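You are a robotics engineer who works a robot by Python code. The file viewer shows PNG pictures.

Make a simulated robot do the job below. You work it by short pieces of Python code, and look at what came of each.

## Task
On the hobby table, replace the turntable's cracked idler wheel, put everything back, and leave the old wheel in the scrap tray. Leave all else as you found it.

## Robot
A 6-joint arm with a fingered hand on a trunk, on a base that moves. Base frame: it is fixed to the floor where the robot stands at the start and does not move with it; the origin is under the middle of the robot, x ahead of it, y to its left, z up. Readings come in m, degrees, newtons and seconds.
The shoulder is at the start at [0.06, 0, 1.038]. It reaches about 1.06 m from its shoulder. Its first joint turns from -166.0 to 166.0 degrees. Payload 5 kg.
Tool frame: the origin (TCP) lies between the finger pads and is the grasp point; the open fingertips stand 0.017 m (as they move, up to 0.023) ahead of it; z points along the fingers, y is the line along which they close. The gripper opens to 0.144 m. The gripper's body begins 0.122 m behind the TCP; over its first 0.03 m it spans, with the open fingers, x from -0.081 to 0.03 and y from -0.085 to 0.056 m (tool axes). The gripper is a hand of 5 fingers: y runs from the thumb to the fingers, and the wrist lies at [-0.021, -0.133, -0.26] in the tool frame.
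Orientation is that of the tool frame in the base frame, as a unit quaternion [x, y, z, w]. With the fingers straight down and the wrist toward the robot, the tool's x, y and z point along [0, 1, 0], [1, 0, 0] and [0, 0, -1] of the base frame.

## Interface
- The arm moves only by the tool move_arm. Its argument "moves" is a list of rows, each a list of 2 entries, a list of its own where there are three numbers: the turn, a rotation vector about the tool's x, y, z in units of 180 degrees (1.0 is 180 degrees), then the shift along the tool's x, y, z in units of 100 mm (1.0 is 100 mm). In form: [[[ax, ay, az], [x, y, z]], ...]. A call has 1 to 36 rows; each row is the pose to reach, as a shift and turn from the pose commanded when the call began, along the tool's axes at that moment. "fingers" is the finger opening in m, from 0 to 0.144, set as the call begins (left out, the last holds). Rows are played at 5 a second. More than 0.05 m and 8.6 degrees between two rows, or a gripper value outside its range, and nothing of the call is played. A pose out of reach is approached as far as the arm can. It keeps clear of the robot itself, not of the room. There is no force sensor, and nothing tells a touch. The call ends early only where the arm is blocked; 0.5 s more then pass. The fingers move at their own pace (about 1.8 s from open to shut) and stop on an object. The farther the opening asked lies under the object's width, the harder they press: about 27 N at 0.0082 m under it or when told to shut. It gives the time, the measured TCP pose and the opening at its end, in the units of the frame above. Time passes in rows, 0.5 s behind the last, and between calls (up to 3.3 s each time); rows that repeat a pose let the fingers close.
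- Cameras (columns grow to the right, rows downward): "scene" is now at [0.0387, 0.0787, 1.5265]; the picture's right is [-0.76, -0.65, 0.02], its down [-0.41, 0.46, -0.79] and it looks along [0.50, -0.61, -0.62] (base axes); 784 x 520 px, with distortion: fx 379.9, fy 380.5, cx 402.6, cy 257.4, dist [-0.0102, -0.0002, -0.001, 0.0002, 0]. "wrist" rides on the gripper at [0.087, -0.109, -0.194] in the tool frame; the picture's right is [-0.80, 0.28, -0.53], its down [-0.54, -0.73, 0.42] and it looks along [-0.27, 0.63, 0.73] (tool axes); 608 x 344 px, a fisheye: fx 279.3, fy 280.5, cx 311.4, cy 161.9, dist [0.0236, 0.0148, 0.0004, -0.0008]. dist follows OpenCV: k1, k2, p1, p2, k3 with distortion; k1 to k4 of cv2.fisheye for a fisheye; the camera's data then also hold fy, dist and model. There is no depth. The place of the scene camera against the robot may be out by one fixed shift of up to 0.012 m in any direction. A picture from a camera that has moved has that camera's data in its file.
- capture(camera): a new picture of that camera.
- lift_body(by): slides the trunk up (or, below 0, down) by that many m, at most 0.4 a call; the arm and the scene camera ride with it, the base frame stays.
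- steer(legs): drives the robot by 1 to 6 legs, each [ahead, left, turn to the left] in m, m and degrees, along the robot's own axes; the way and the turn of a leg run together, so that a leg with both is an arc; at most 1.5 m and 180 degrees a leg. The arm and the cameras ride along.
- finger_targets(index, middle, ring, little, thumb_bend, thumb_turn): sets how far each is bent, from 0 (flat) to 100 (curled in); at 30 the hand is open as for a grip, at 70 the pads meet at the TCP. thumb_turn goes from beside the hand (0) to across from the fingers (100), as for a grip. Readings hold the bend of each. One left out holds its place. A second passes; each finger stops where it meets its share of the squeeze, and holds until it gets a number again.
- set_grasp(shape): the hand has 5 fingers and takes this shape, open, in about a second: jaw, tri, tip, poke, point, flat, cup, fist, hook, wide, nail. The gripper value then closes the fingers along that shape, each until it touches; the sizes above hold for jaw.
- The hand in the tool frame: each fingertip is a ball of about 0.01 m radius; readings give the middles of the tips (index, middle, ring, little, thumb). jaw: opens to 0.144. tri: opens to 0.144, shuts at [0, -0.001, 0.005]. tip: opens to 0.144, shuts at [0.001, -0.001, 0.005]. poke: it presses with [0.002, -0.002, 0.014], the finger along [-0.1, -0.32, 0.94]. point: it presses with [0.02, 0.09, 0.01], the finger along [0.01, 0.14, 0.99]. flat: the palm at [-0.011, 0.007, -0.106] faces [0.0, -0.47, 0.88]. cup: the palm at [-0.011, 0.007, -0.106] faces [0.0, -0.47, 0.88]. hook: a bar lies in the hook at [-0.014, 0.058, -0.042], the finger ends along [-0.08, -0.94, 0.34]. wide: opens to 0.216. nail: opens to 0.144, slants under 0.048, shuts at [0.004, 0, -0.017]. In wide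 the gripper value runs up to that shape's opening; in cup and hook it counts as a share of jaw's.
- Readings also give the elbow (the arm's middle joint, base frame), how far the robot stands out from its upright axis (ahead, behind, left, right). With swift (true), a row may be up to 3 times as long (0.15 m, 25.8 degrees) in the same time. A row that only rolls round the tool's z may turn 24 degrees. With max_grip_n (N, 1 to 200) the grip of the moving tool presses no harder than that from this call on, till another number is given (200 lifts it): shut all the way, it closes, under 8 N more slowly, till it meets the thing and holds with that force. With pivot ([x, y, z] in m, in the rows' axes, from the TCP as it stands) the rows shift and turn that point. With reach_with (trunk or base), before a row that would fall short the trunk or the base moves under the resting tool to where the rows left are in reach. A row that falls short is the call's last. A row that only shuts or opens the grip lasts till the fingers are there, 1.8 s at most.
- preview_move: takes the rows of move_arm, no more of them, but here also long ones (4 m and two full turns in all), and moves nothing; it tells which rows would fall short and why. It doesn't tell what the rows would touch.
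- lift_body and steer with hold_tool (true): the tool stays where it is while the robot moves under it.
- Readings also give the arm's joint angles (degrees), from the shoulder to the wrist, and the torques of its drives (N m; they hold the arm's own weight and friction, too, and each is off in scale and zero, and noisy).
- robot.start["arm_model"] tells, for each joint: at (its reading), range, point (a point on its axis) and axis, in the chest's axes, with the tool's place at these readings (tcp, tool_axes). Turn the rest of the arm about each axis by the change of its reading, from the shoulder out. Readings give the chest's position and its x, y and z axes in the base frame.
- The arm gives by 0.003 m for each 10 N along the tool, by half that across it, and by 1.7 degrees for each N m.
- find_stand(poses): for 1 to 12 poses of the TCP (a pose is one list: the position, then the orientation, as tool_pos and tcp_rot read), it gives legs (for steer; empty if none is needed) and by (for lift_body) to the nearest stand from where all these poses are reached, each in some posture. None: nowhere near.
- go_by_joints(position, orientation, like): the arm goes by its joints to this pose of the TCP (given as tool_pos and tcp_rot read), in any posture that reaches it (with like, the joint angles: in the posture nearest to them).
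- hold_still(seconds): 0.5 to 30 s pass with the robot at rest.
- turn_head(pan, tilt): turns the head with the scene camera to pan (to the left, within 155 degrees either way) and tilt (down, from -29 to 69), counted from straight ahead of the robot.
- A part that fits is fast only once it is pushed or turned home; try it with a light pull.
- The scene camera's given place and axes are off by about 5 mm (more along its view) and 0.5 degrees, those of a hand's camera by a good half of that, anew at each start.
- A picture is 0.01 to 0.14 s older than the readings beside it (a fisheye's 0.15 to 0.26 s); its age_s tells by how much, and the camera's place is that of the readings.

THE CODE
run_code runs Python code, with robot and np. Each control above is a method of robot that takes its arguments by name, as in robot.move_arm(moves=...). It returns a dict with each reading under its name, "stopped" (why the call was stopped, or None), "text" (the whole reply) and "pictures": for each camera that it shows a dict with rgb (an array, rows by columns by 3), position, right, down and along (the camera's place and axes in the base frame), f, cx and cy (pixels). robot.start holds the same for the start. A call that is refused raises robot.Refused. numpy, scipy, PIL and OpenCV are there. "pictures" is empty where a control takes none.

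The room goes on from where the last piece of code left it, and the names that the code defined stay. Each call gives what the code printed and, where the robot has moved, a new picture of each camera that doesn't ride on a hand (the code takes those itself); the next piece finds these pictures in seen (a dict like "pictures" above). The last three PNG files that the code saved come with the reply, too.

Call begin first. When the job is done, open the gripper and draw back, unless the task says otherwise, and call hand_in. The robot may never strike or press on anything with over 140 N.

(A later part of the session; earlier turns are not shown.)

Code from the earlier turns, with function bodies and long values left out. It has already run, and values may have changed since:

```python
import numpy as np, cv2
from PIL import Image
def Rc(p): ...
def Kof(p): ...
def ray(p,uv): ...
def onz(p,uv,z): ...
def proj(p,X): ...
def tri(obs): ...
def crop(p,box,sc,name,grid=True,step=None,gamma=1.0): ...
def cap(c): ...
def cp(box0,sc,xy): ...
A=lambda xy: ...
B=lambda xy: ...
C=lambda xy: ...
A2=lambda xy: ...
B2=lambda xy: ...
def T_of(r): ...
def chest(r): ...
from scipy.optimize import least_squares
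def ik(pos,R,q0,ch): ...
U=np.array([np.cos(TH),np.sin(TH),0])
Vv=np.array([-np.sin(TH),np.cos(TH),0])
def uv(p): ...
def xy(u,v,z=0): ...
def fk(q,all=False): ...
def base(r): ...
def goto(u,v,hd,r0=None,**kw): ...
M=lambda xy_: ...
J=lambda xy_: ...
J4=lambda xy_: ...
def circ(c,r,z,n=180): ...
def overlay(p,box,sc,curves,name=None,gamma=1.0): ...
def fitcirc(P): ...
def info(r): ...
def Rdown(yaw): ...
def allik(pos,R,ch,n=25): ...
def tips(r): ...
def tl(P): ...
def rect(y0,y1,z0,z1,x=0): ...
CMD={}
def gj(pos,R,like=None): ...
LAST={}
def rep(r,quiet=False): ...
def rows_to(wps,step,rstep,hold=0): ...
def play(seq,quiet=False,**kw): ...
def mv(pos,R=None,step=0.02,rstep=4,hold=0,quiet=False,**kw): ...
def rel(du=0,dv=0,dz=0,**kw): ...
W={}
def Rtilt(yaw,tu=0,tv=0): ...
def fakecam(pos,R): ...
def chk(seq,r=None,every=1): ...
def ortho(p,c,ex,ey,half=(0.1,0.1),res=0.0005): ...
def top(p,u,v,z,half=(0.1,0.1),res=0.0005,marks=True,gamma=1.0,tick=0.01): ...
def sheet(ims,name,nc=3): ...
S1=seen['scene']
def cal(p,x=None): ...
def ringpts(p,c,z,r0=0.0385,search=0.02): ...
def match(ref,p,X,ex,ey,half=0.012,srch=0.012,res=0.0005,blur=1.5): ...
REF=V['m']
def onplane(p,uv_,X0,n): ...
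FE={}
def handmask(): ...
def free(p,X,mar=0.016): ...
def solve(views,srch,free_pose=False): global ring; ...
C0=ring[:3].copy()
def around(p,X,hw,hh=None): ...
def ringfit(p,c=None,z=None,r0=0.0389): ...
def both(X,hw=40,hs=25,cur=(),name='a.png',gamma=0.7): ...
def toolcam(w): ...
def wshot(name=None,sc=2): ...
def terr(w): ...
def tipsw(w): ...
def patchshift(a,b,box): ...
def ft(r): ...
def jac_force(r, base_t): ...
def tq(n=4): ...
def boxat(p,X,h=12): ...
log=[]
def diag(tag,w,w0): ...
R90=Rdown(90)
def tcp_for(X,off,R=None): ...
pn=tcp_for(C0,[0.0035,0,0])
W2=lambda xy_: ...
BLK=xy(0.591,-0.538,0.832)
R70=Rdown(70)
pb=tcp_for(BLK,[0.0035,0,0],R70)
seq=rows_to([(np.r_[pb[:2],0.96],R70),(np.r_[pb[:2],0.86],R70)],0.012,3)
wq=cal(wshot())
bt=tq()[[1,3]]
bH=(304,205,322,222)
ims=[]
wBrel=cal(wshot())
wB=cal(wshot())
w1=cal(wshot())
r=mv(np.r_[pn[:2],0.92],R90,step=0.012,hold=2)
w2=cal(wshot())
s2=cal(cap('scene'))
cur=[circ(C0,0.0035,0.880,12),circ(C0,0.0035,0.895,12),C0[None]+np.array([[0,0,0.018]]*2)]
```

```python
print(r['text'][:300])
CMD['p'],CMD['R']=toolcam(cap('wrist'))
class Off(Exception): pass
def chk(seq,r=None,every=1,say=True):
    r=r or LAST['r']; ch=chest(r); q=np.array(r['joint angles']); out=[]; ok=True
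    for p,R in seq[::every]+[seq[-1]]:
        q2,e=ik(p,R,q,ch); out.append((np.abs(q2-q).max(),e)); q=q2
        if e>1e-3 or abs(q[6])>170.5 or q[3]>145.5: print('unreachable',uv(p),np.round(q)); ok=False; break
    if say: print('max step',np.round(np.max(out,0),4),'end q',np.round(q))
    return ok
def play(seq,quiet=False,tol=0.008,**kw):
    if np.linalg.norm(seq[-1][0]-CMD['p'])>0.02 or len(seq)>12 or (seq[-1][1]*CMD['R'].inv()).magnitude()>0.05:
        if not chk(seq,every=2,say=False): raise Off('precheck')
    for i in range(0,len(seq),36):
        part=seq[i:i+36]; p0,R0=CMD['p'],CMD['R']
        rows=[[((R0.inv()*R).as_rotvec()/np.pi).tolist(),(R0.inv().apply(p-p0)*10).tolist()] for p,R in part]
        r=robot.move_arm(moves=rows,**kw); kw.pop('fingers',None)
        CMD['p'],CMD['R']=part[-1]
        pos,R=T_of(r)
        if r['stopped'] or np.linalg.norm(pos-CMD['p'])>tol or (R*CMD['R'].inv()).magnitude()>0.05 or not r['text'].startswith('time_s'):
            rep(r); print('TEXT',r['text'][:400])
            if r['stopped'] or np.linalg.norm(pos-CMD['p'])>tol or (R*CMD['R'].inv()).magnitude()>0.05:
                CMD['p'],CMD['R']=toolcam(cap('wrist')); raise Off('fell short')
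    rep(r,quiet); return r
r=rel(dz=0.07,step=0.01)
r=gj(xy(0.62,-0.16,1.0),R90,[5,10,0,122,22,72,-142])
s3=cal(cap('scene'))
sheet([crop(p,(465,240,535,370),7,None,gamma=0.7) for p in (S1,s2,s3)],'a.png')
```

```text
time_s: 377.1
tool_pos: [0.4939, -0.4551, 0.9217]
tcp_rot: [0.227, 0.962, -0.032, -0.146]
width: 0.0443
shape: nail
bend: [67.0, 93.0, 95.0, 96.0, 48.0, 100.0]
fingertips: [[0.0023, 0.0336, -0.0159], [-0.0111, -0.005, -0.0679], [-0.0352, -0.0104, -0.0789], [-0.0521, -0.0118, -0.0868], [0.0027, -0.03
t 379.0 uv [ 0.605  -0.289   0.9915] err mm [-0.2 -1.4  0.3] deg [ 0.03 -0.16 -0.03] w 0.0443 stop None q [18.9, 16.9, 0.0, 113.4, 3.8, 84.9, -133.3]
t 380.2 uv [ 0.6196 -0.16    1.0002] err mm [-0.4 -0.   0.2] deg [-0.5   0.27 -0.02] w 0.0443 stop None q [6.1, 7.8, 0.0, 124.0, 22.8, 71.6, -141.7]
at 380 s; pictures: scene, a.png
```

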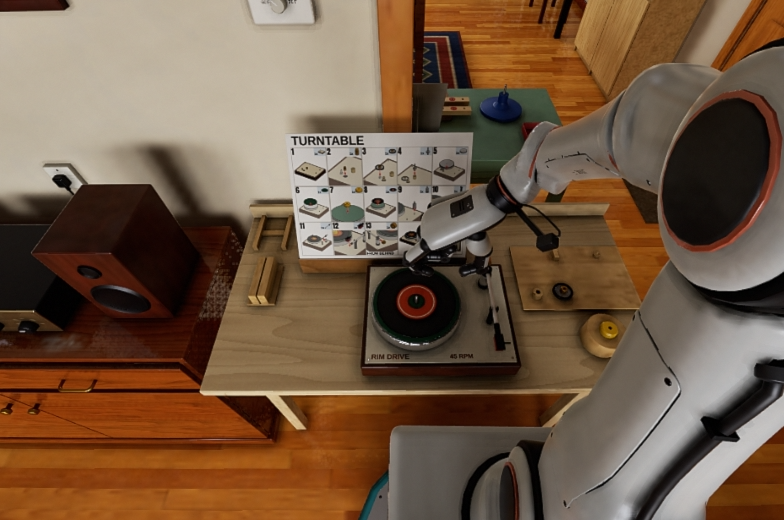

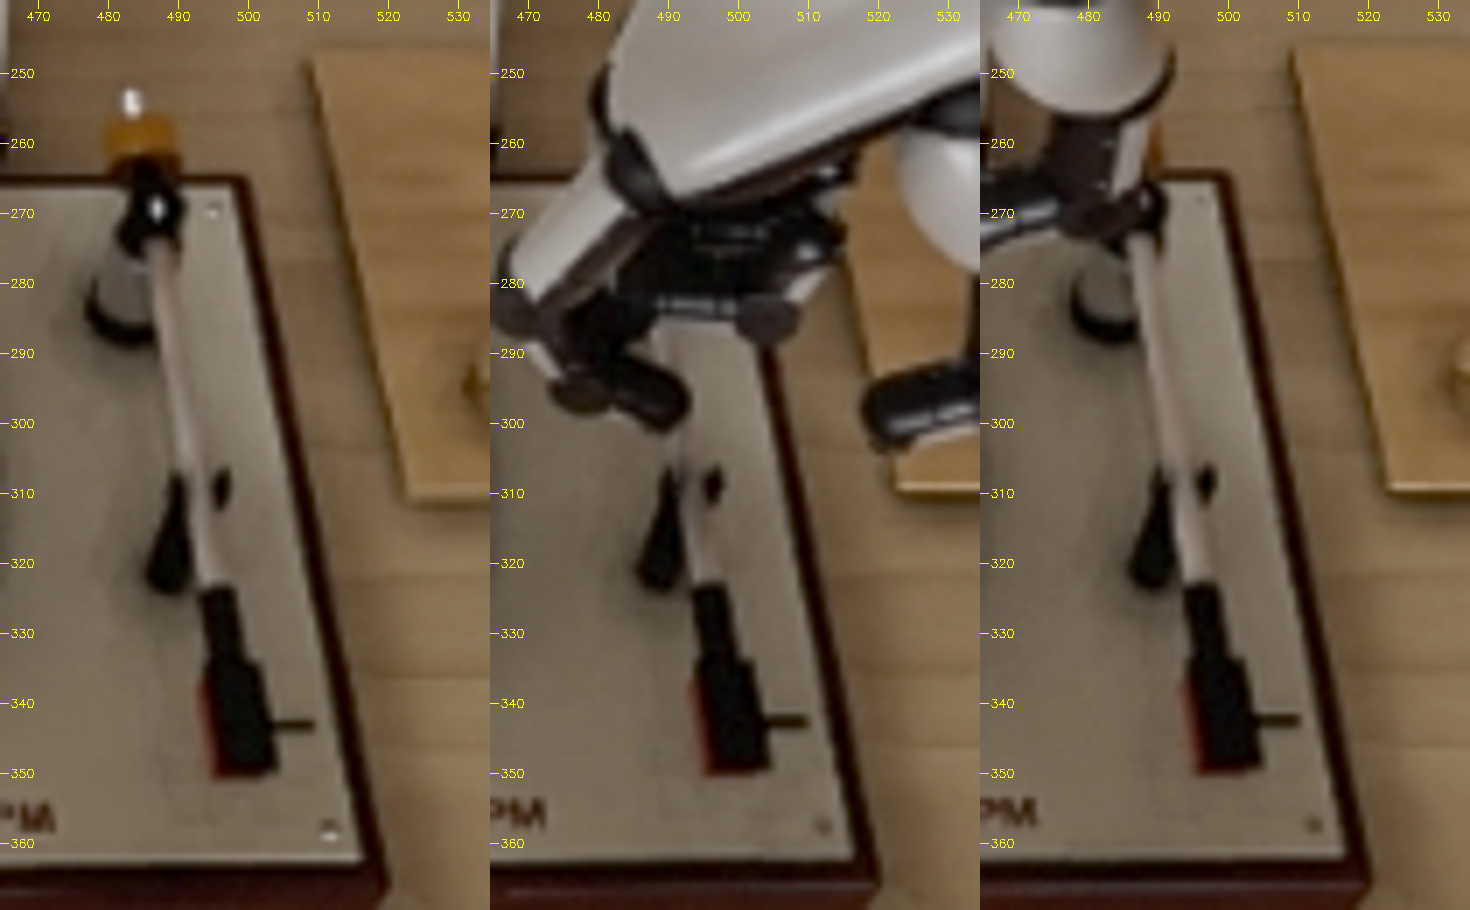

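```python
r=robot.set_grasp(shape='tip')
pt=tcp_for(C0,[0.0007,-0.0005,0],R90)
r=mv(np.r_[pt[:2],0.93],R90,step=0.01,fingers=0.016,hold=2,quiet=True)
r=mv(np.r_[pt[:2],0.905],step=0.005,hold=1,quiet=True); bt=tq()[[1,3]]; print(ft(r))
r=mv(np.r_[pt[:2],0.8995],step=0.002,hold=1); print(ft(r),jac_force(r,bt))
wq,s_=both(C0+[0,0,0.01],40,24,[tipsw(wshot())[[0,4]]],name='b.png')
bR=boxat(wq,FE['RIM']['X']+xy(0,-0.015),22); b45=boxat(wq,FE['45']['X']+xy(0,-0.015),22); bL=(245,195,270,245); bE=(175,190,205,250)
def diag(tag,w,w0):
    r=w['r']; log.append(w)
    print(tag,round(w['tool'][0][2],4),r['width'],ft(r)[0],ft(r)[2],'F',jac_force(r,bt),r['joint torques'][5],'deck',patchshift(w0,w,bR),patchshift(w0,w,b45),'label',patchshift(w0,w,bL),'ring',ringfit(w)[2])
r=mv(CMD['p'],hold=6,fingers=0.0,max_grip_n=15,quiet=True); w0=cal(wshot()); diag('closed',w0,wq)
ims=[overlay(w0,(250,170,350,270),4,[],gamma=0.7)]
for z in (0.902,0.904,0.906,0.908):
    r=mv(np.r_[pt[:2],z],step=0.001,quiet=True); w=cal(wshot()); diag(z,w,w0)
    ims.append(overlay(w,(250,170,350,270),4,[],gamma=0.7))
    if r['width']<0.002: break
sheet(ims,'a.png',3)
```

```text
[[0.8, 18.0, 5.9], [-11.1, -5.0, -67.9], [0.2, -18.8, 3.8]]
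t 388.2 uv [ 0.6307 -0.1046  0.9004] err mm [-1.1  0.1  0.9] deg [0.1  0.13 0.09] w 0.0165 stop None q [-1.0, 21.1, 0.0, 124.6, 38.6, 56.5, -145.9]
[[0.1, 16.3, 5.0], [-11.2, -4.9, -65.7], [0.2, -18.8, 3.8]] -0.8
closed 0.8982 0.002 [2.0, 10.3, 6.4] [-0.2, -11.6, 3.8] F 2.5 2.09 deck [ 0.74 -0.41] [ 0.55 -0.35] label [ 1.   -0.52] ring [ 0.6303 -0.1049  0.8813]
0.902 0.9 0.0022 [2.0, 10.3, 6.4] [-0.2, -11.6, 3.8] F 5.2 2.69 deck [-0.7   0.54] [-0.64  0.62] label [-0.09  0.08] ring [ 0.633  -0.1037  0.8813]
0.904 0.9003 0.0019 [2.0, 10.3, 6.4] [-0.2, -11.6, 3.8] F 8.5 2.9 deck [-1.37  0.71] [-1.25  0.3 ] label [-0.12 -0.12] ring [ 0.6324 -0.1038  0.882 ]
at 392 s; pictures: scene, b.png, a.png
```

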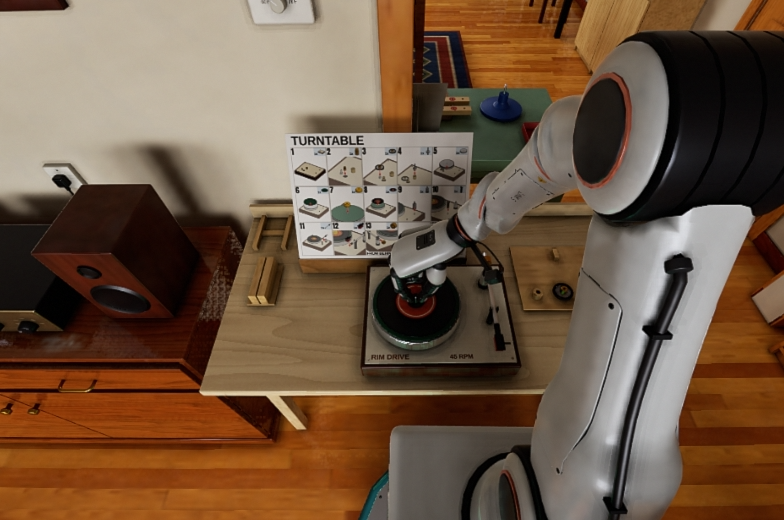

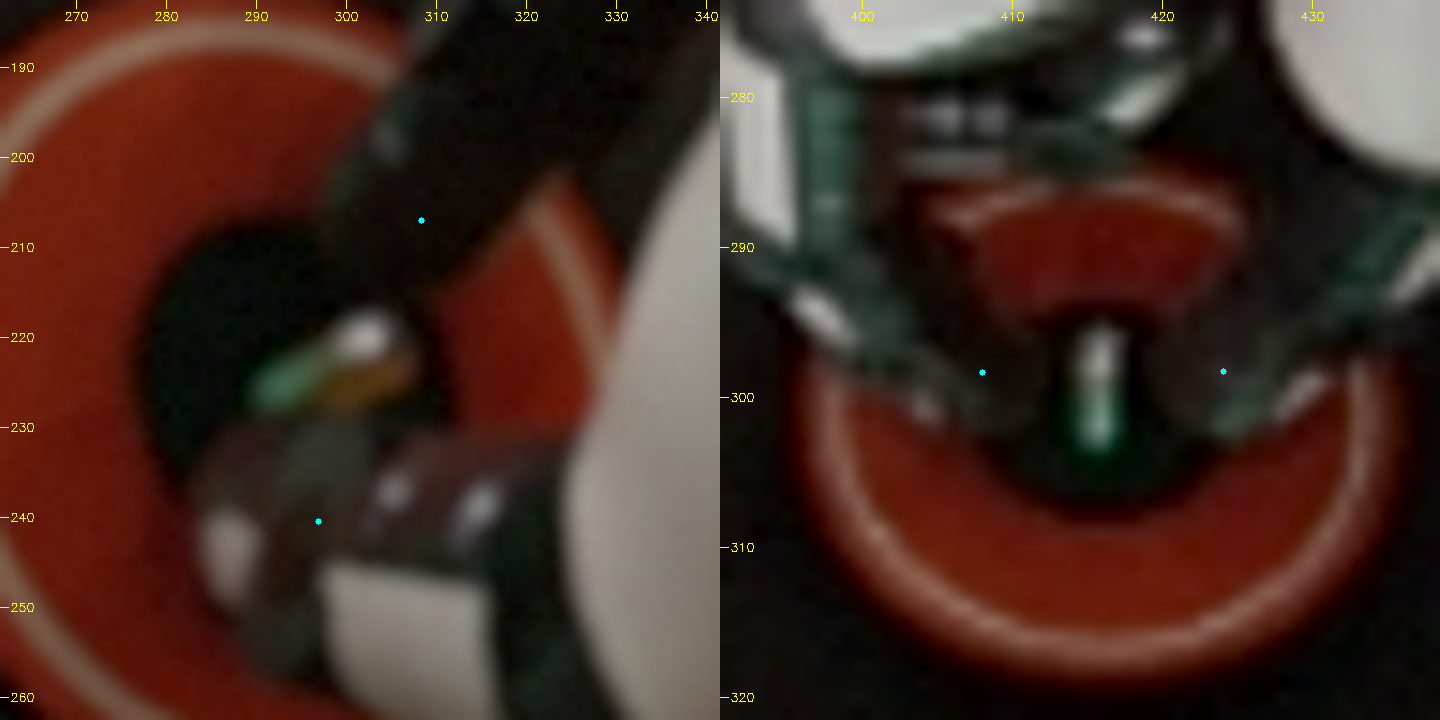

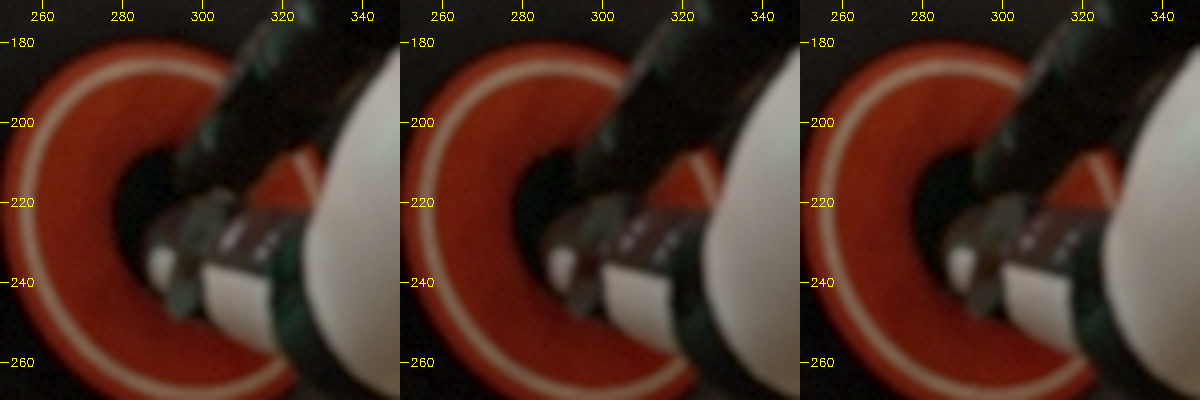

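```python
for z in (0.9055,0.907,0.9085,0.910,0.912):
    r=mv(np.r_[pt[:2],z],step=0.001,quiet=True,tol=0.015); w=cal(wshot()); diag(z,w,w0)
    ims.append(overlay(w,(250,170,350,270),4,[],gamma=0.7))
    if jac_force(r,bt)>18 or r['width']<0.0005: break
sheet(ims,'a.png',4)
```

```text
0.9055 0.902 0.0019 [2.0, 10.3, 6.4] [-0.2, -11.6, 3.8] F 8.3 2.91 deck [-2.01  1.9 ] [-1.46  1.23] label [-0.08 -0.08] ring [ 0.6338 -0.1027  0.8829]
0.907 0.906 0.0019 [2.0, 10.3, 6.4] [-0.2, -11.6, 3.8] F 10.5 2.87 deck [-3.12  2.11] [-1.99  0.23] label [-0.03 -0.36] ring [ 0.6336 -0.1043  0.8885]
0.9085 0.9072 0.0019 [2.0, 10.3, 6.4] [-0.2, -11.6, 3.8] F 8.2 2.75 deck [-3.17  3.84] [-0.84  1.58] label [-0.03 -0.04] ring [ 0.6325 -0.1036  0.8889]
0.91 0.9094 0.0019 [2.0, 10.3, 6.4] [-0.2, -11.6, 3.8] F 8.9 2.87 deck [-3.45  4.59] [-0.79  1.88] label [-0.03 -0.01] ring [ 0.6329 -0.1041  0.8907]
0.912 0.9125 0.0019 [2.0, 10.3, 6.4] [-0.2, -11.6, 3.8] F 8.5 2.8 deck [-3.86  5.45] [-0.8   2.19] label [-0.01 -0.03] ring [ 0.6331 -0.1037  0.894 ]
at 396 s; pictures: scene, a.png
```

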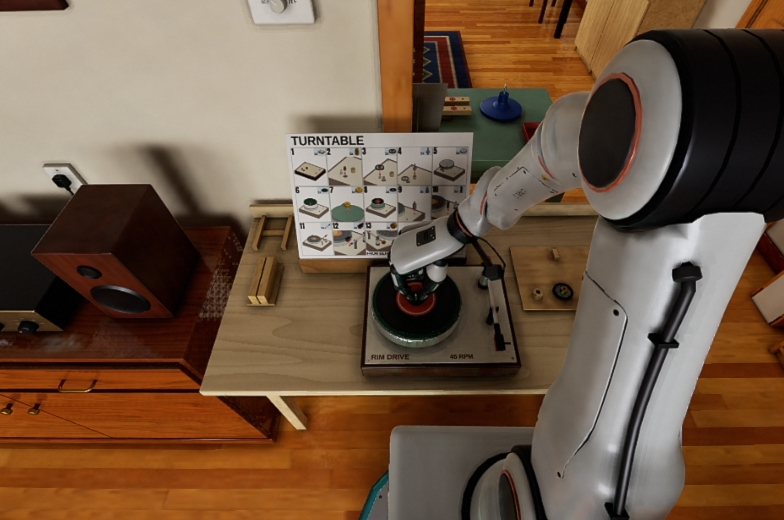

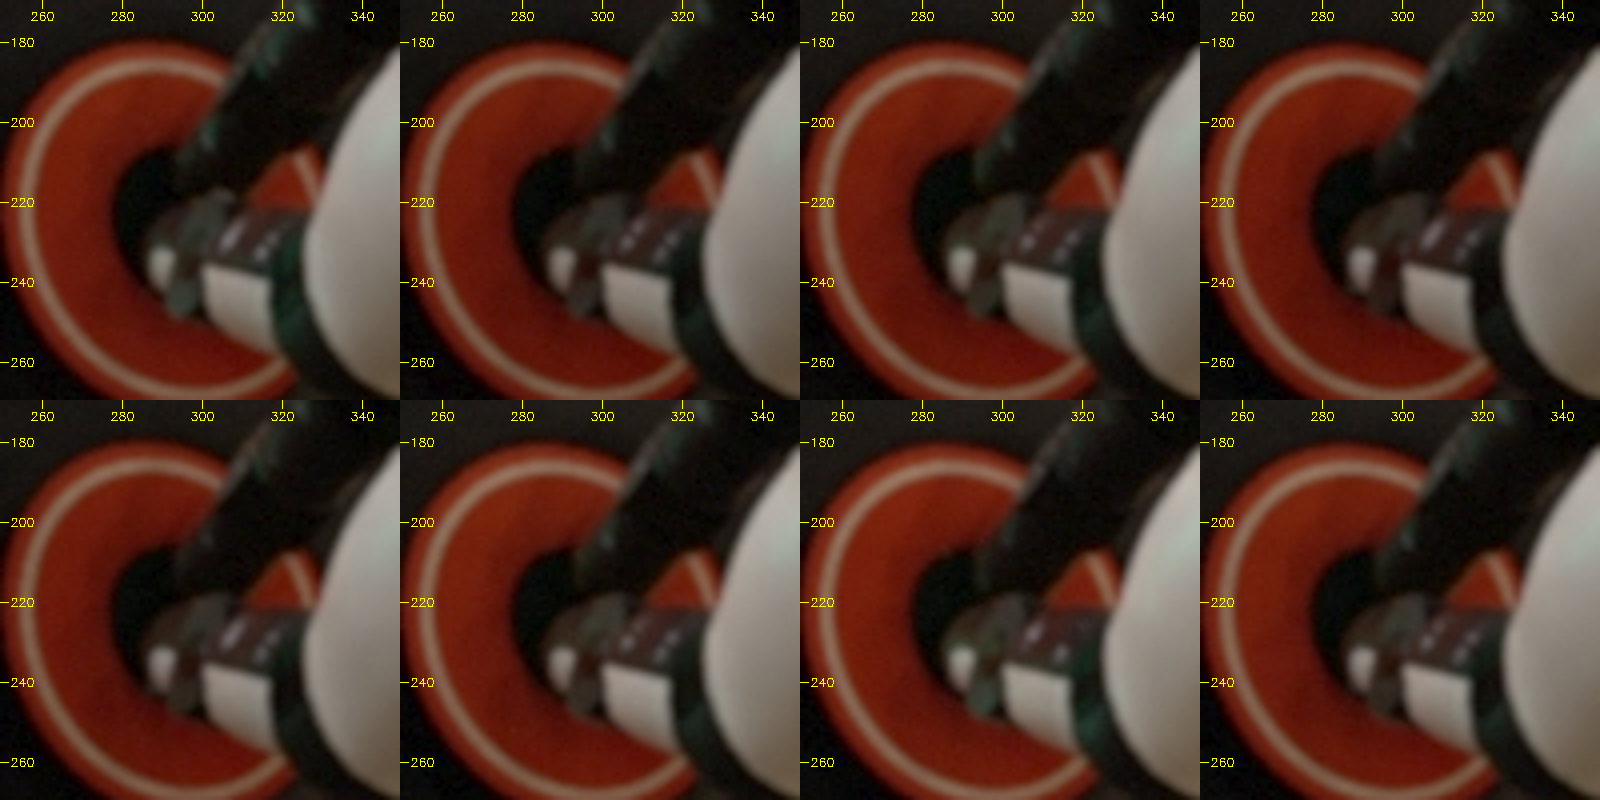

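```python
GOLD=[(wq,s_),(w0,None)]
r=mv(CMD['p'],hold=5,fingers=0.0,max_grip_n=21,quiet=True); w=cal(wshot()); diag('21N',w,w0)
for i in range(2):
    LAST['r']=robot.hold_still(seconds=12); w=cal(wshot()); diag('hold',w,w0)
GOLD.append((w,cal(cap('scene'))))
crop(w,(0,0,608,344),2,'a.png')
```

```text
21N 0.9147 0.0015 [3.8, 1.4, 2.2] [-5.8, -7.3, 2.5] F 5.8 1.39 deck [-2.26  8.96] [3.05 4.24] label [4.61 1.71] ring [ 0.6356 -0.1004  0.8879]
hold 0.9147 0.0015 [3.8, 1.4, 2.2] [-5.8, -7.3, 2.5] F 6.1 1.18 deck [-2.22  9.01] [3.1  4.17] label [4.63 1.82] ring [ 0.6358 -0.1005  0.8879]
hold 0.9147 0.0015 [3.8, 1.4, 2.2] [-5.8, -7.3, 2.5] F 6.2 1.21 deck [-2.2   9.02] [3.13 4.18] label [4.65 1.83] ring [ 0.6358 -0.1005  0.888 ]
at 422 s; pictures: scene, a.png
```

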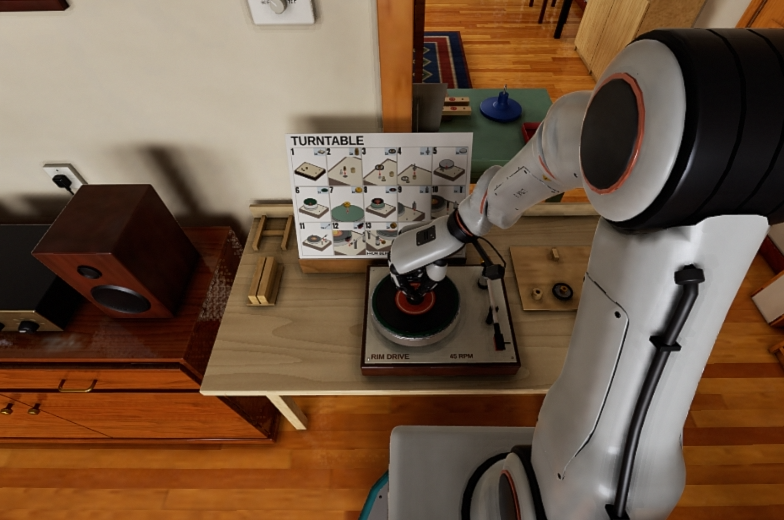

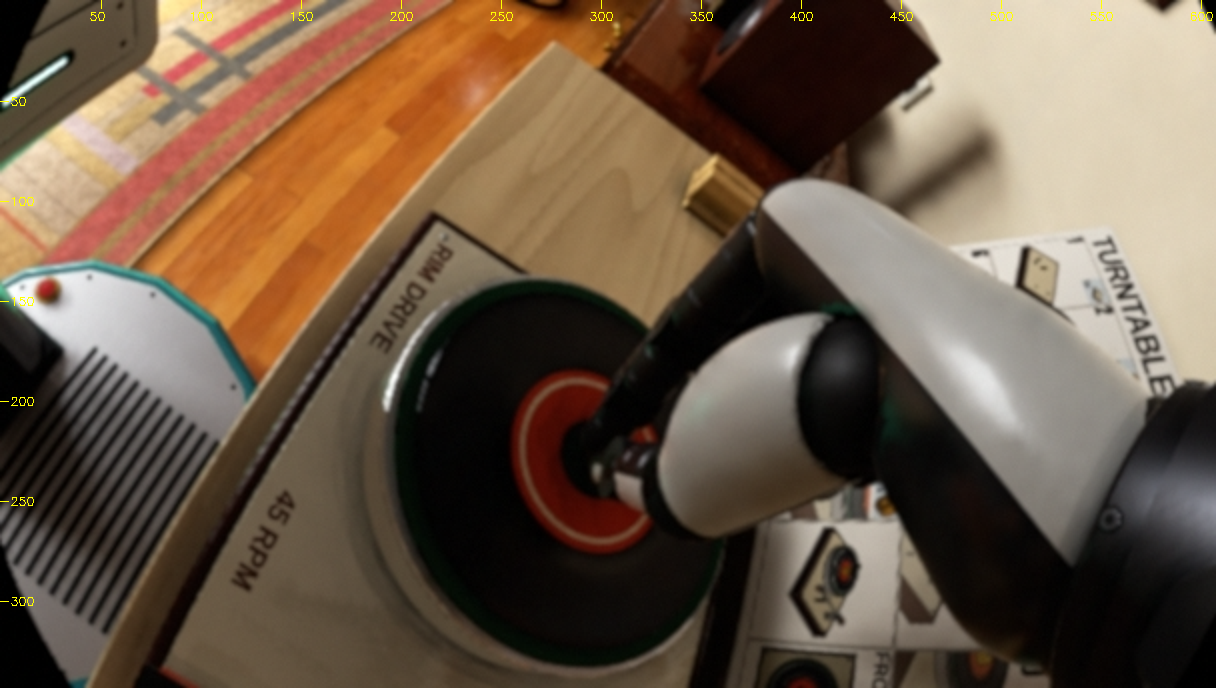

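```python
from scipy.ndimage import map_coordinates
def basis(n):
    n=n/np.linalg.norm(n); a=np.cross(Vv,n); a/=np.linalg.norm(a); return a,np.cross(n,a),n
def nrm(x): 
    n=U*x[3]+Vv*x[4]+np.array([0,0,1.]); return n/np.linalg.norm(n)
def circ3(x,r,dz=0,n=60):
    a,b,nn=basis(nrm(x)); t=np.linspace(0,2*np.pi,n,endpoint=False)
    return x[:3]+nn*dz+r*(np.cos(t)[:,None]*a+np.sin(t)[:,None]*b)
def samp(img,q): return map_coordinates(img,[q[...,1],q[...,0]],order=1,mode='nearest')
def edgeobs(p,x,kind,srch):
    rgb=cv2.GaussianBlur(p['rgb'].astype(np.float32),(0,0),0.6); r0,dz={'ring':(0.0389,0),'mat':(RM[0],RM[1])}[kind]
    t=np.linspace(-srch,srch,61); Q=np.stack([proj(p,circ3(x,r0+d,dz,90)) for d in t],1)
    out=[]
    for q in Q:
        if (q[:,0]<2).any() or (q[:,1]<2).any() or (q[:,0]>rgb.shape[1]-3).any() or (q[:,1]>rgb.shape[0]-3).any(): continue
        R_,G_,B_=[samp(rgb[...,c],q) for c in range(3)]
        if kind=='ring':
            i=G_.argmax()
            if 6<i<54 and G_[i]-max(G_[:i].min(),G_[i:].min())>12 and R_.min()>2.0*G_.min() and R_[:i].min()>35 and R_[i]>1.3*G_[i] and R_[0]>1.5*G_[0]:
                lo=max(G_[:i].min(),G_[i:].min()); ww=np.clip(G_-(0.5*G_[i]+0.5*lo),0,None); out.append(ww@q/ww.sum())
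        else:
            g=np.gradient(R_); i=g.argmax()
            if 5<i<55 and R_[i:].max()-R_[:i].min()>20 and R_[i:].max()<170 and ((G_-R_)[:i]).max()>3:
                lo=R_[:i].min(); hi=R_[i:min(i+15,61)].max(); th=0.5*(lo+hi)
                j=[k for k in range(max(i-8,0),min(i+8,60)) if R_[k]<th<=R_[k+1]]
                if j: k=j[0]; f=(th-R_[k])/(R_[k+1]-R_[k]); out.append(q[k]*(1-f)+q[k+1]*f)
    return np.array(out).reshape(-1,2)
RM=[0.0965,-0.002]
def circres(p,q,x,r0,dz):
    if len(q)==0: return np.zeros(0)
    n=nrm(x); c=x[:3]+n*dz; d=np.atleast_2d(ray(p,q)); X=p['position']+d*(((c-p['position'])@n)/(d@n))[:,None]
    return (np.linalg.norm(X-c,axis=1)-r0)*p['f']/np.linalg.norm(c-p['position'])
def discpose(cams,x0,srchs=(0.006,0.005,0.004),fitR=False,say=True):
    x=np.array(x0,float)
    for sr in srchs:
        O=[(p,edgeobs(p,x,'ring',sr),edgeobs(p,x,'mat',sr*1.5)) for p in cams]
        def res(y):
            rm=y[5] if fitR else RM[0]
            return np.concatenate([np.r_[circres(p,a,y,0.0389,0)*2,circres(p,b,y,rm,RM[1])] for p,a,b in O])
        s_=least_squares(res,np.r_[x,RM[0]] if fitR else x,loss='soft_l1',f_scale=0.3,x_scale=0.001); x=s_.x[:5]
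    if say: print('disc',uv(x[:3]),'lean deg (u,v)',np.degrees(np.arctan(x[3:5])).round(2),[(len(a),len(b)) for _,a,b in O],'med',round(float(np.median(np.abs(s_.fun))),2),s_.x[5:])
    return x
x0=np.r_[C0,0,0]
for p in (wq,cal(W[8]),cal(W[2]),cal(W[6]),cal(REF),s_): discpose([p],x0,fitR=True)
wt,st=GOLD[-1]
x1=discpose([wt],np.r_[xy(0.6358,-0.1005,0.888),0.03,0.03],srchs=(0.008,0.008,0.006,0.004))
x2=discpose([st],x1); x3=discpose([wt,st],x1)
cur=lambda x:[circ3(x,0.0389),circ3(x,RM[0],RM[1]),circ3(x,0.1,-0.036)]
a=overlay(wt,(165,125,365,344),4,cur(x1),gamma=0.7); b=overlay(st,(355,250,475,360),8,cur(x1),gamma=0.7)
Image.fromarray(np.hstack([a,b[:876]])).save('a.png')
```

```text
disc [ 0.6299 -0.1051  0.8807] lean deg (u,v) [0.15 0.13] [(59, 62)] med 0.24 [0.0955]
disc [ 0.6312 -0.1047  0.8813] lean deg (u,v) [0.12 0.06] [(90, 67)] med 0.14 [0.0955]
disc [ 0.6306 -0.1052  0.8827] lean deg (u,v) [0.56 0.15] [(90, 80)] med 0.22 [0.0953]
disc [ 0.6324 -0.1027  0.8798] lean deg (u,v) [-0.44 -1.35] [(64, 53)] med 0.3 [0.0976]
disc [ 0.6315 -0.105   0.8816] lean deg (u,v) [-0.17  0.4 ] [(90, 68)] med 0.16 [0.0962]
disc [ 0.6351 -0.1062  0.8752] lean deg (u,v) [-1.91  0.93] [(57, 50)] med 0.28 [0.0978]
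disc [ 0.6346 -0.1017  0.8876] lean deg (u,v) [6.11 3.45] [(64, 59)] med 0.56 []
disc [ 0.6363 -0.1035  0.8868] lean deg (u,v) [5.18 3.84] [(63, 51)] med 0.22 []
disc [ 0.6337 -0.1029  0.8898] lean deg (u,v) [7.05 4.18] [(63, 56), (59, 49)] med 0.42 []
at 422 s; pictures: a.png
```

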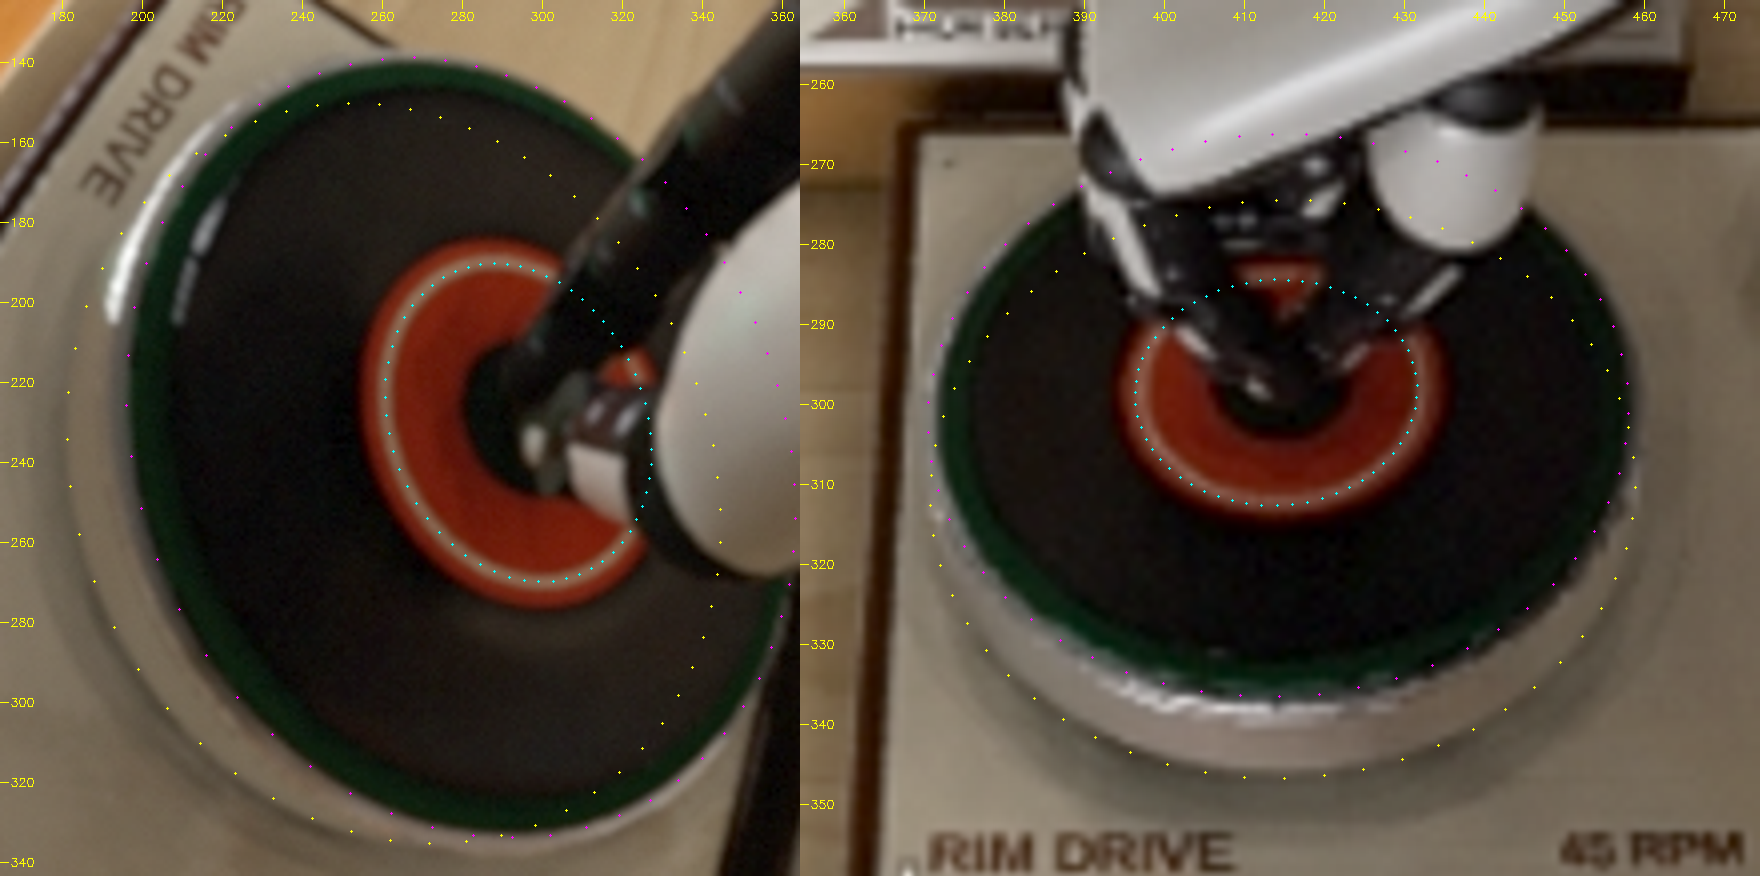

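```python
def Jw(r):
    p,Rt,pts,axs=fk(r['joint angles'],True); cp_,cR=chest(r); idx=[0,1,3,4,5,6]
    return np.array([uv(cR@np.cross(axs[i],p-pts[i])) for i in idx])
def force(t,t0,r):
    idx=[0,1,3,4,5,6]; sg=np.array([0.2,0.3,0.3,0.06,0.05,0.04])
    return -np.linalg.lstsq(Jw(r)/sg[:,None],(np.array(t)-t0)[idx]/sg,rcond=None)[0]
t0=np.array(wq['r']['joint torques']); t=tq(6); print(t0,t,force(t,t0,LAST['r']))
for w in log[-11:]: print(w['r']['joint torques'],force(w['r']['joint torques'],t0,w['r']).round(1),w['r']['bend'])
sheet([overlay(p,(270,190,340,260),10,[tipsw(p)[[0,4]]],gamma=0.5) for p in (log[-4],wt)],'a.png',2)
crop(st,(390,270,440,315),20,'b.png',gamma=0.5)
```

```text
[  0.13 -22.33  -1.64  -8.9    1.21   1.91  -0.24] [ -0.9233 -23.57    -1.7767 -13.1533   2.5383   1.21    -0.5917] [-7.5777 -4.4097  1.9221]
[-0.64, -23.66, -1.95, -9.7, 1.35, 2.09, -0.17] [-0.2 -0.4 -1.7] [69.0, 100.0, 100.0, 100.0, 69.0, 100.0]
[-0.95, -24.53, -1.88, -10.82, 1.6, 2.69, -0.08] [ 0.4 -0.9 -5.2] [69.0, 100.0, 100.0, 100.0, 69.0, 100.0]
[-0.78, -26.17, -1.75, -11.11, 1.72, 2.9, -0.05] [ 0.5 -0.2 -8.3] [69.0, 100.0, 100.0, 100.0, 69.0, 100.0]
[-0.52, -26.1, -1.8, -11.07, 1.69, 2.91, -0.07] [ 0.6  0.1 -8.6] [69.0, 100.0, 100.0, 100.0, 69.0, 100.0]
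[0.39, -27.15, -1.98, -11.41, 1.81, 2.87, -0.07] [  0.2   1.3 -11. ] [69.0, 100.0, 100.0, 100.0, 69.0, 100.0]
[-0.83, -25.89, -1.4, -11.33, 1.76, 2.75, -0.1] [-0.1 -0.5 -7.3] [69.0, 100.0, 100.0, 100.0, 69.0, 100.0]
[-0.11, -26.24, -1.79, -11.37, 1.74, 2.87, -0.09] [ 0.4  0.5 -9.3] [69.0, 100.0, 100.0, 100.0, 69.0, 100.0]
[-0.66, -26.03, -1.67, -11.38, 1.71, 2.8, -0.06] [ 0.3 -0.  -8.1] [69.0, 100.0, 100.0, 100.0, 69.0, 100.0]
[-1.13, -23.58, -1.58, -12.86, 2.52, 1.39, -0.55] [-6.9 -4.6  1.6] [72.0, 96.0, 98.0, 99.0, 71.0, 100.0]
[-0.67, -23.64, -1.82, -13.04, 2.52, 1.18, -0.57] [-7.5 -4.   1.6] [72.0, 96.0, 98.0, 99.0, 71.0, 100.0]
[-0.75, -23.48, -1.51, -13.38, 2.5, 1.21, -0.54] [-7.4 -4.1  1.5] [72.0, 96.0, 98.0, 99.0, 71.0, 100.0]
at 425 s; pictures: scene, a.png, b.png
```

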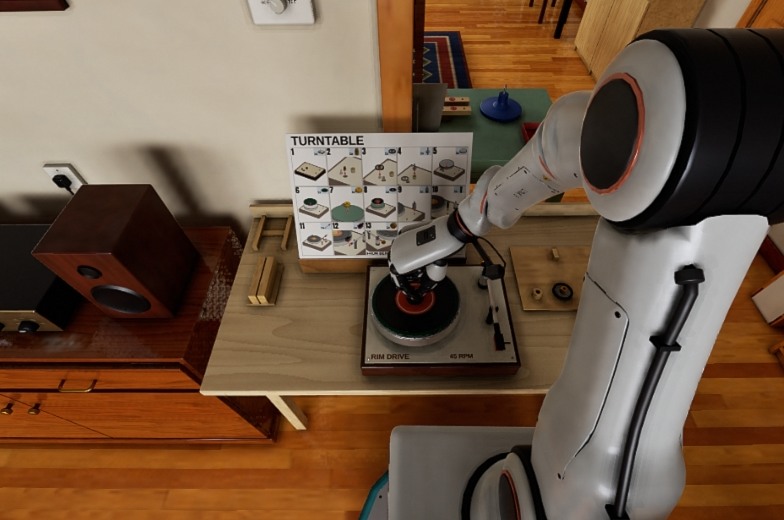

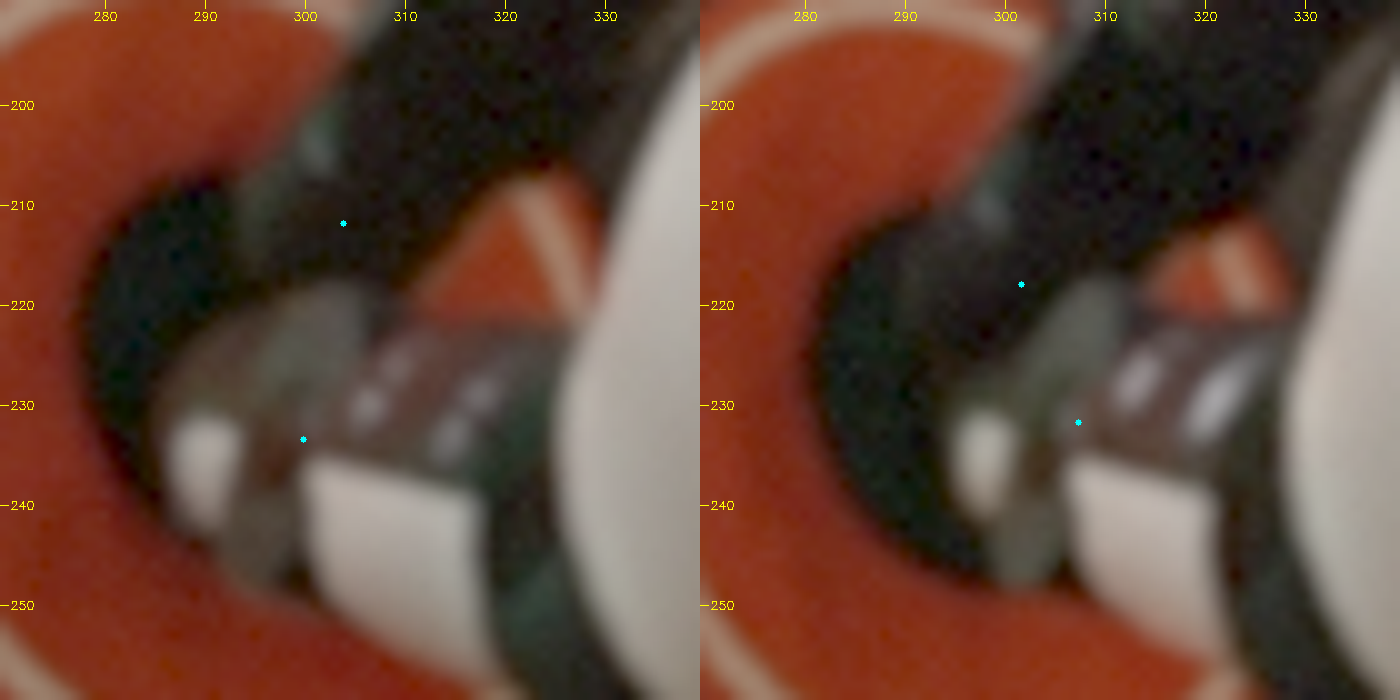

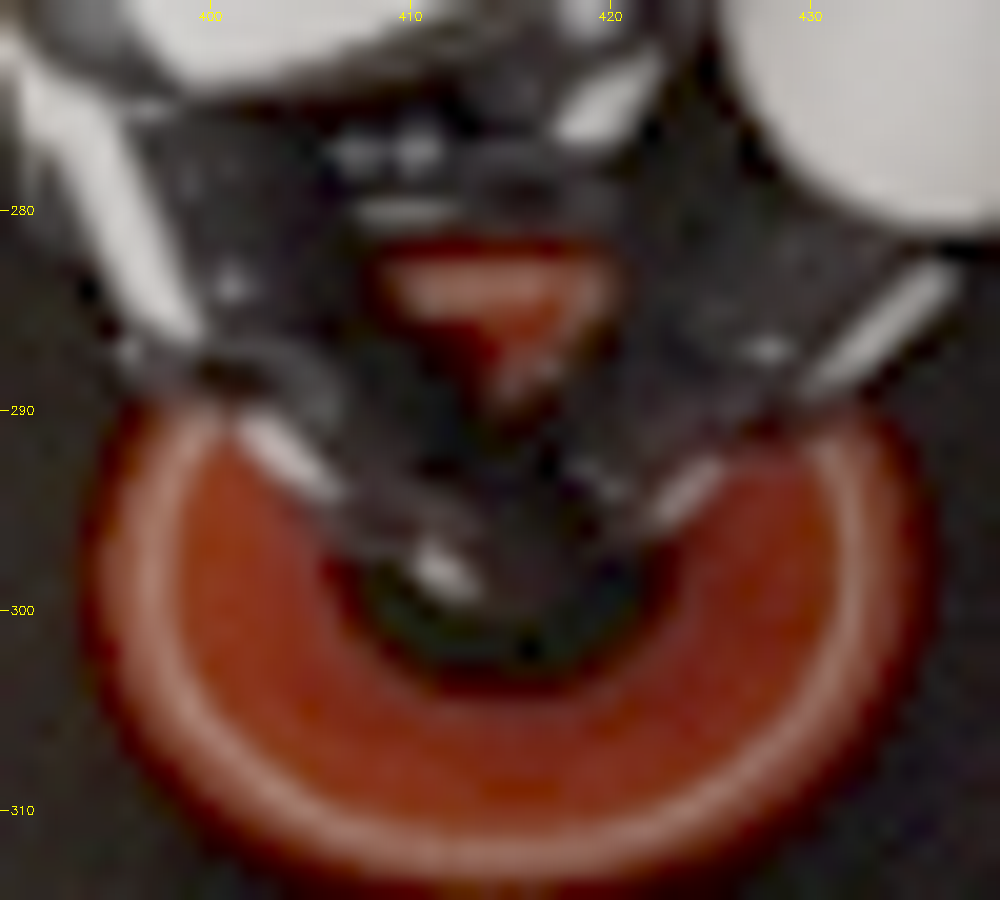

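```python
x=x1
for i in range(6):
    r=rel(-0.0022,-0.0012,0,step=0.001,quiet=True,hold=1); w=cal(wshot())
    F=force(r['joint torques'],t0,r); print(F.round(1),ft(r)[0],ft(r)[2]); x=discpose([w],x,srchs=(0.008,0.006,0.004))
    if np.linalg.norm(F[:2])<1.5 and i>1: break
w,s4=both(C0,70,50)
```

```text
[-3.5 -2.3  2.8] [3.8, 2.1, 2.8] [-6.1, -8.1, 2.3]
disc [ 0.6339 -0.1025  0.8878] lean deg (u,v) [5.26 3.47] [(64, 60)] med 0.52 []
[0.3 1.1 0.2] [3.8, 4.3, 4.4] [-6.0, -5.2, 1.7]
disc [ 0.6321 -0.1041  0.8801] lean deg (u,v) [ 0.28 -0.32] [(66, 66)] med 0.41 []
[-0.6  1.4  2.6] [3.8, 4.3, 4.4] [-5.5, -7.2, 2.5]
disc [ 0.6319 -0.1048  0.8806] lean deg (u,v) [ 0.17 -0.44] [(65, 66)] med 0.4 []
[ 0.5 -0.4  0.4] [3.1, 2.6, 4.3] [-5.8, -6.0, 3.3]
disc [ 0.6326 -0.1038  0.8796] lean deg (u,v) [ 0.29 -0.15] [(63, 64)] med 0.33 []
at 429 s; pictures: scene, a.png
```

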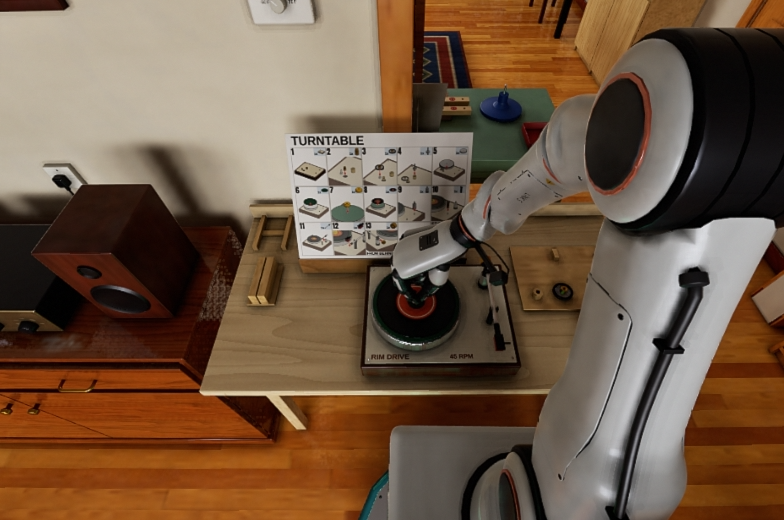

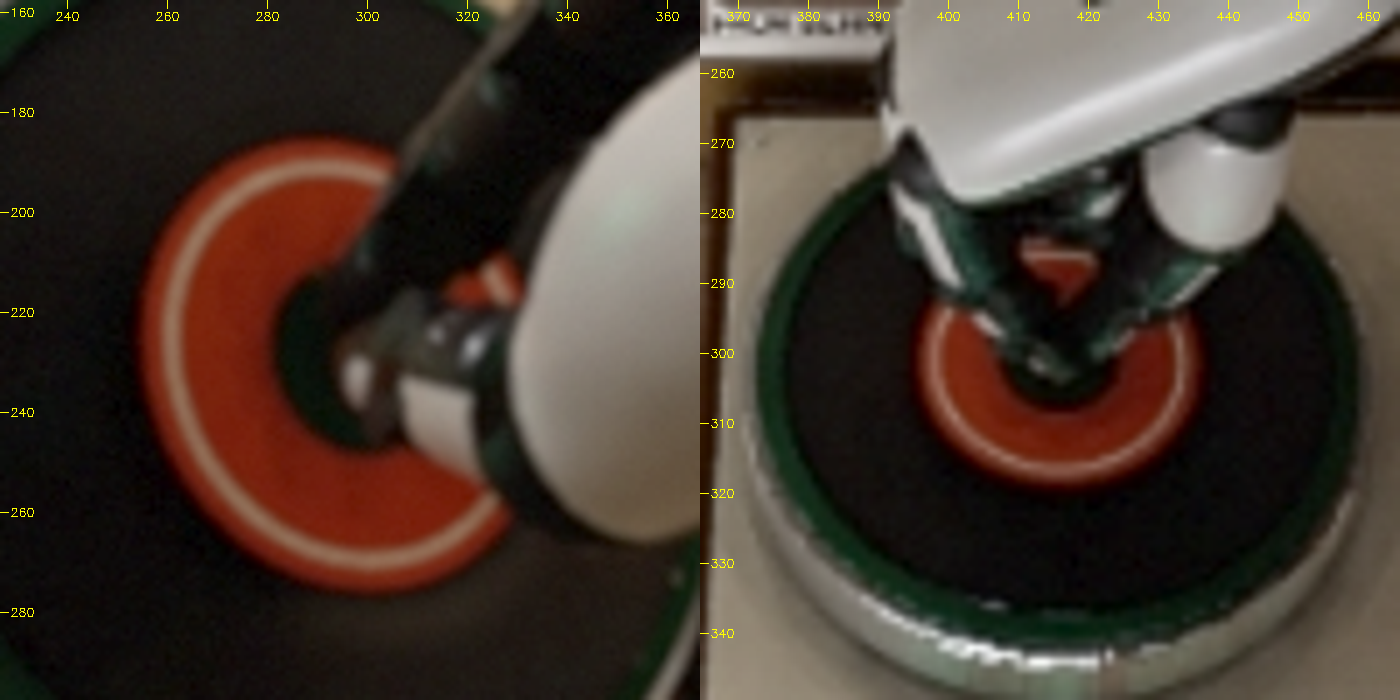

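```python
r=rel(dz=0.05,step=0.008,quiet=True)
r=mv(CMD['p'],hold=4,fingers=0.02,max_grip_n=12,quiet=True)
r=mv(np.r_[C0[:2],0.97],quiet=True); wv=cal(wshot()); sv=cal(cap('scene')); print(ringfit(wv),ringfit(sv))
r=mv(xy(0.60,0.11,0.96),quiet=True); r=mv(xy(0.60,0.11,0.89),step=0.01,hold=2)
ims=[];acc=[]
for wd in (0.016,0.008):
    r=mv(CMD['p'],hold=5,fingers=wd,quiet=True); w=cal(wshot()); s_=cal(cap('scene')); T=tipsw(w)[[0,4]]; print(ft(r))
    def sph(p,X,r_):
        d=X-p['position']; d/=np.linalg.norm(d); a,b,_=basis(d) ; t=np.linspace(0,2*np.pi,30); return X+r_*(np.cos(t)[:,None]*a+np.sin(t)[:,None]*b)
    ims+=[overlay(p,around(p,T.mean(0),h),720//(2*h),[sph(p,T[0],0.009),sph(p,T[1],0.011),T],gamma=0.6) for p,h in ((w,36),(s_,18))]
    acc.append((w,s_))
sheet(ims,'a.png',2)
```

```text
(array([ 0.6301, -0.104 ]), np.float64(0.03878), array([ 0.6304, -0.1036,  0.8811]), 40) (array([ 0.6313, -0.1056]), np.float64(0.03899), array([ 0.6303, -0.1055,  0.8837]), 47)
t 438.9 uv [0.5997 0.1104 0.8894] err mm [-0.3  0.4 -0.6] deg [-0.15  0.21  0.09] w 0.0178 stop None q [-29.3, 25.3, 0.0, 119.6, 56.9, 40.4, -128.3]
[[1.7, 17.6, 6.6], [-12.4, -5.4, -67.1], [-0.1, -19.3, 4.2]]
[[1.3, 13.3, 5.1], [-12.4, -5.4, -67.1], [-0.2, -15.0, 3.9]]
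at 443 s; pictures: scene, a.png
```

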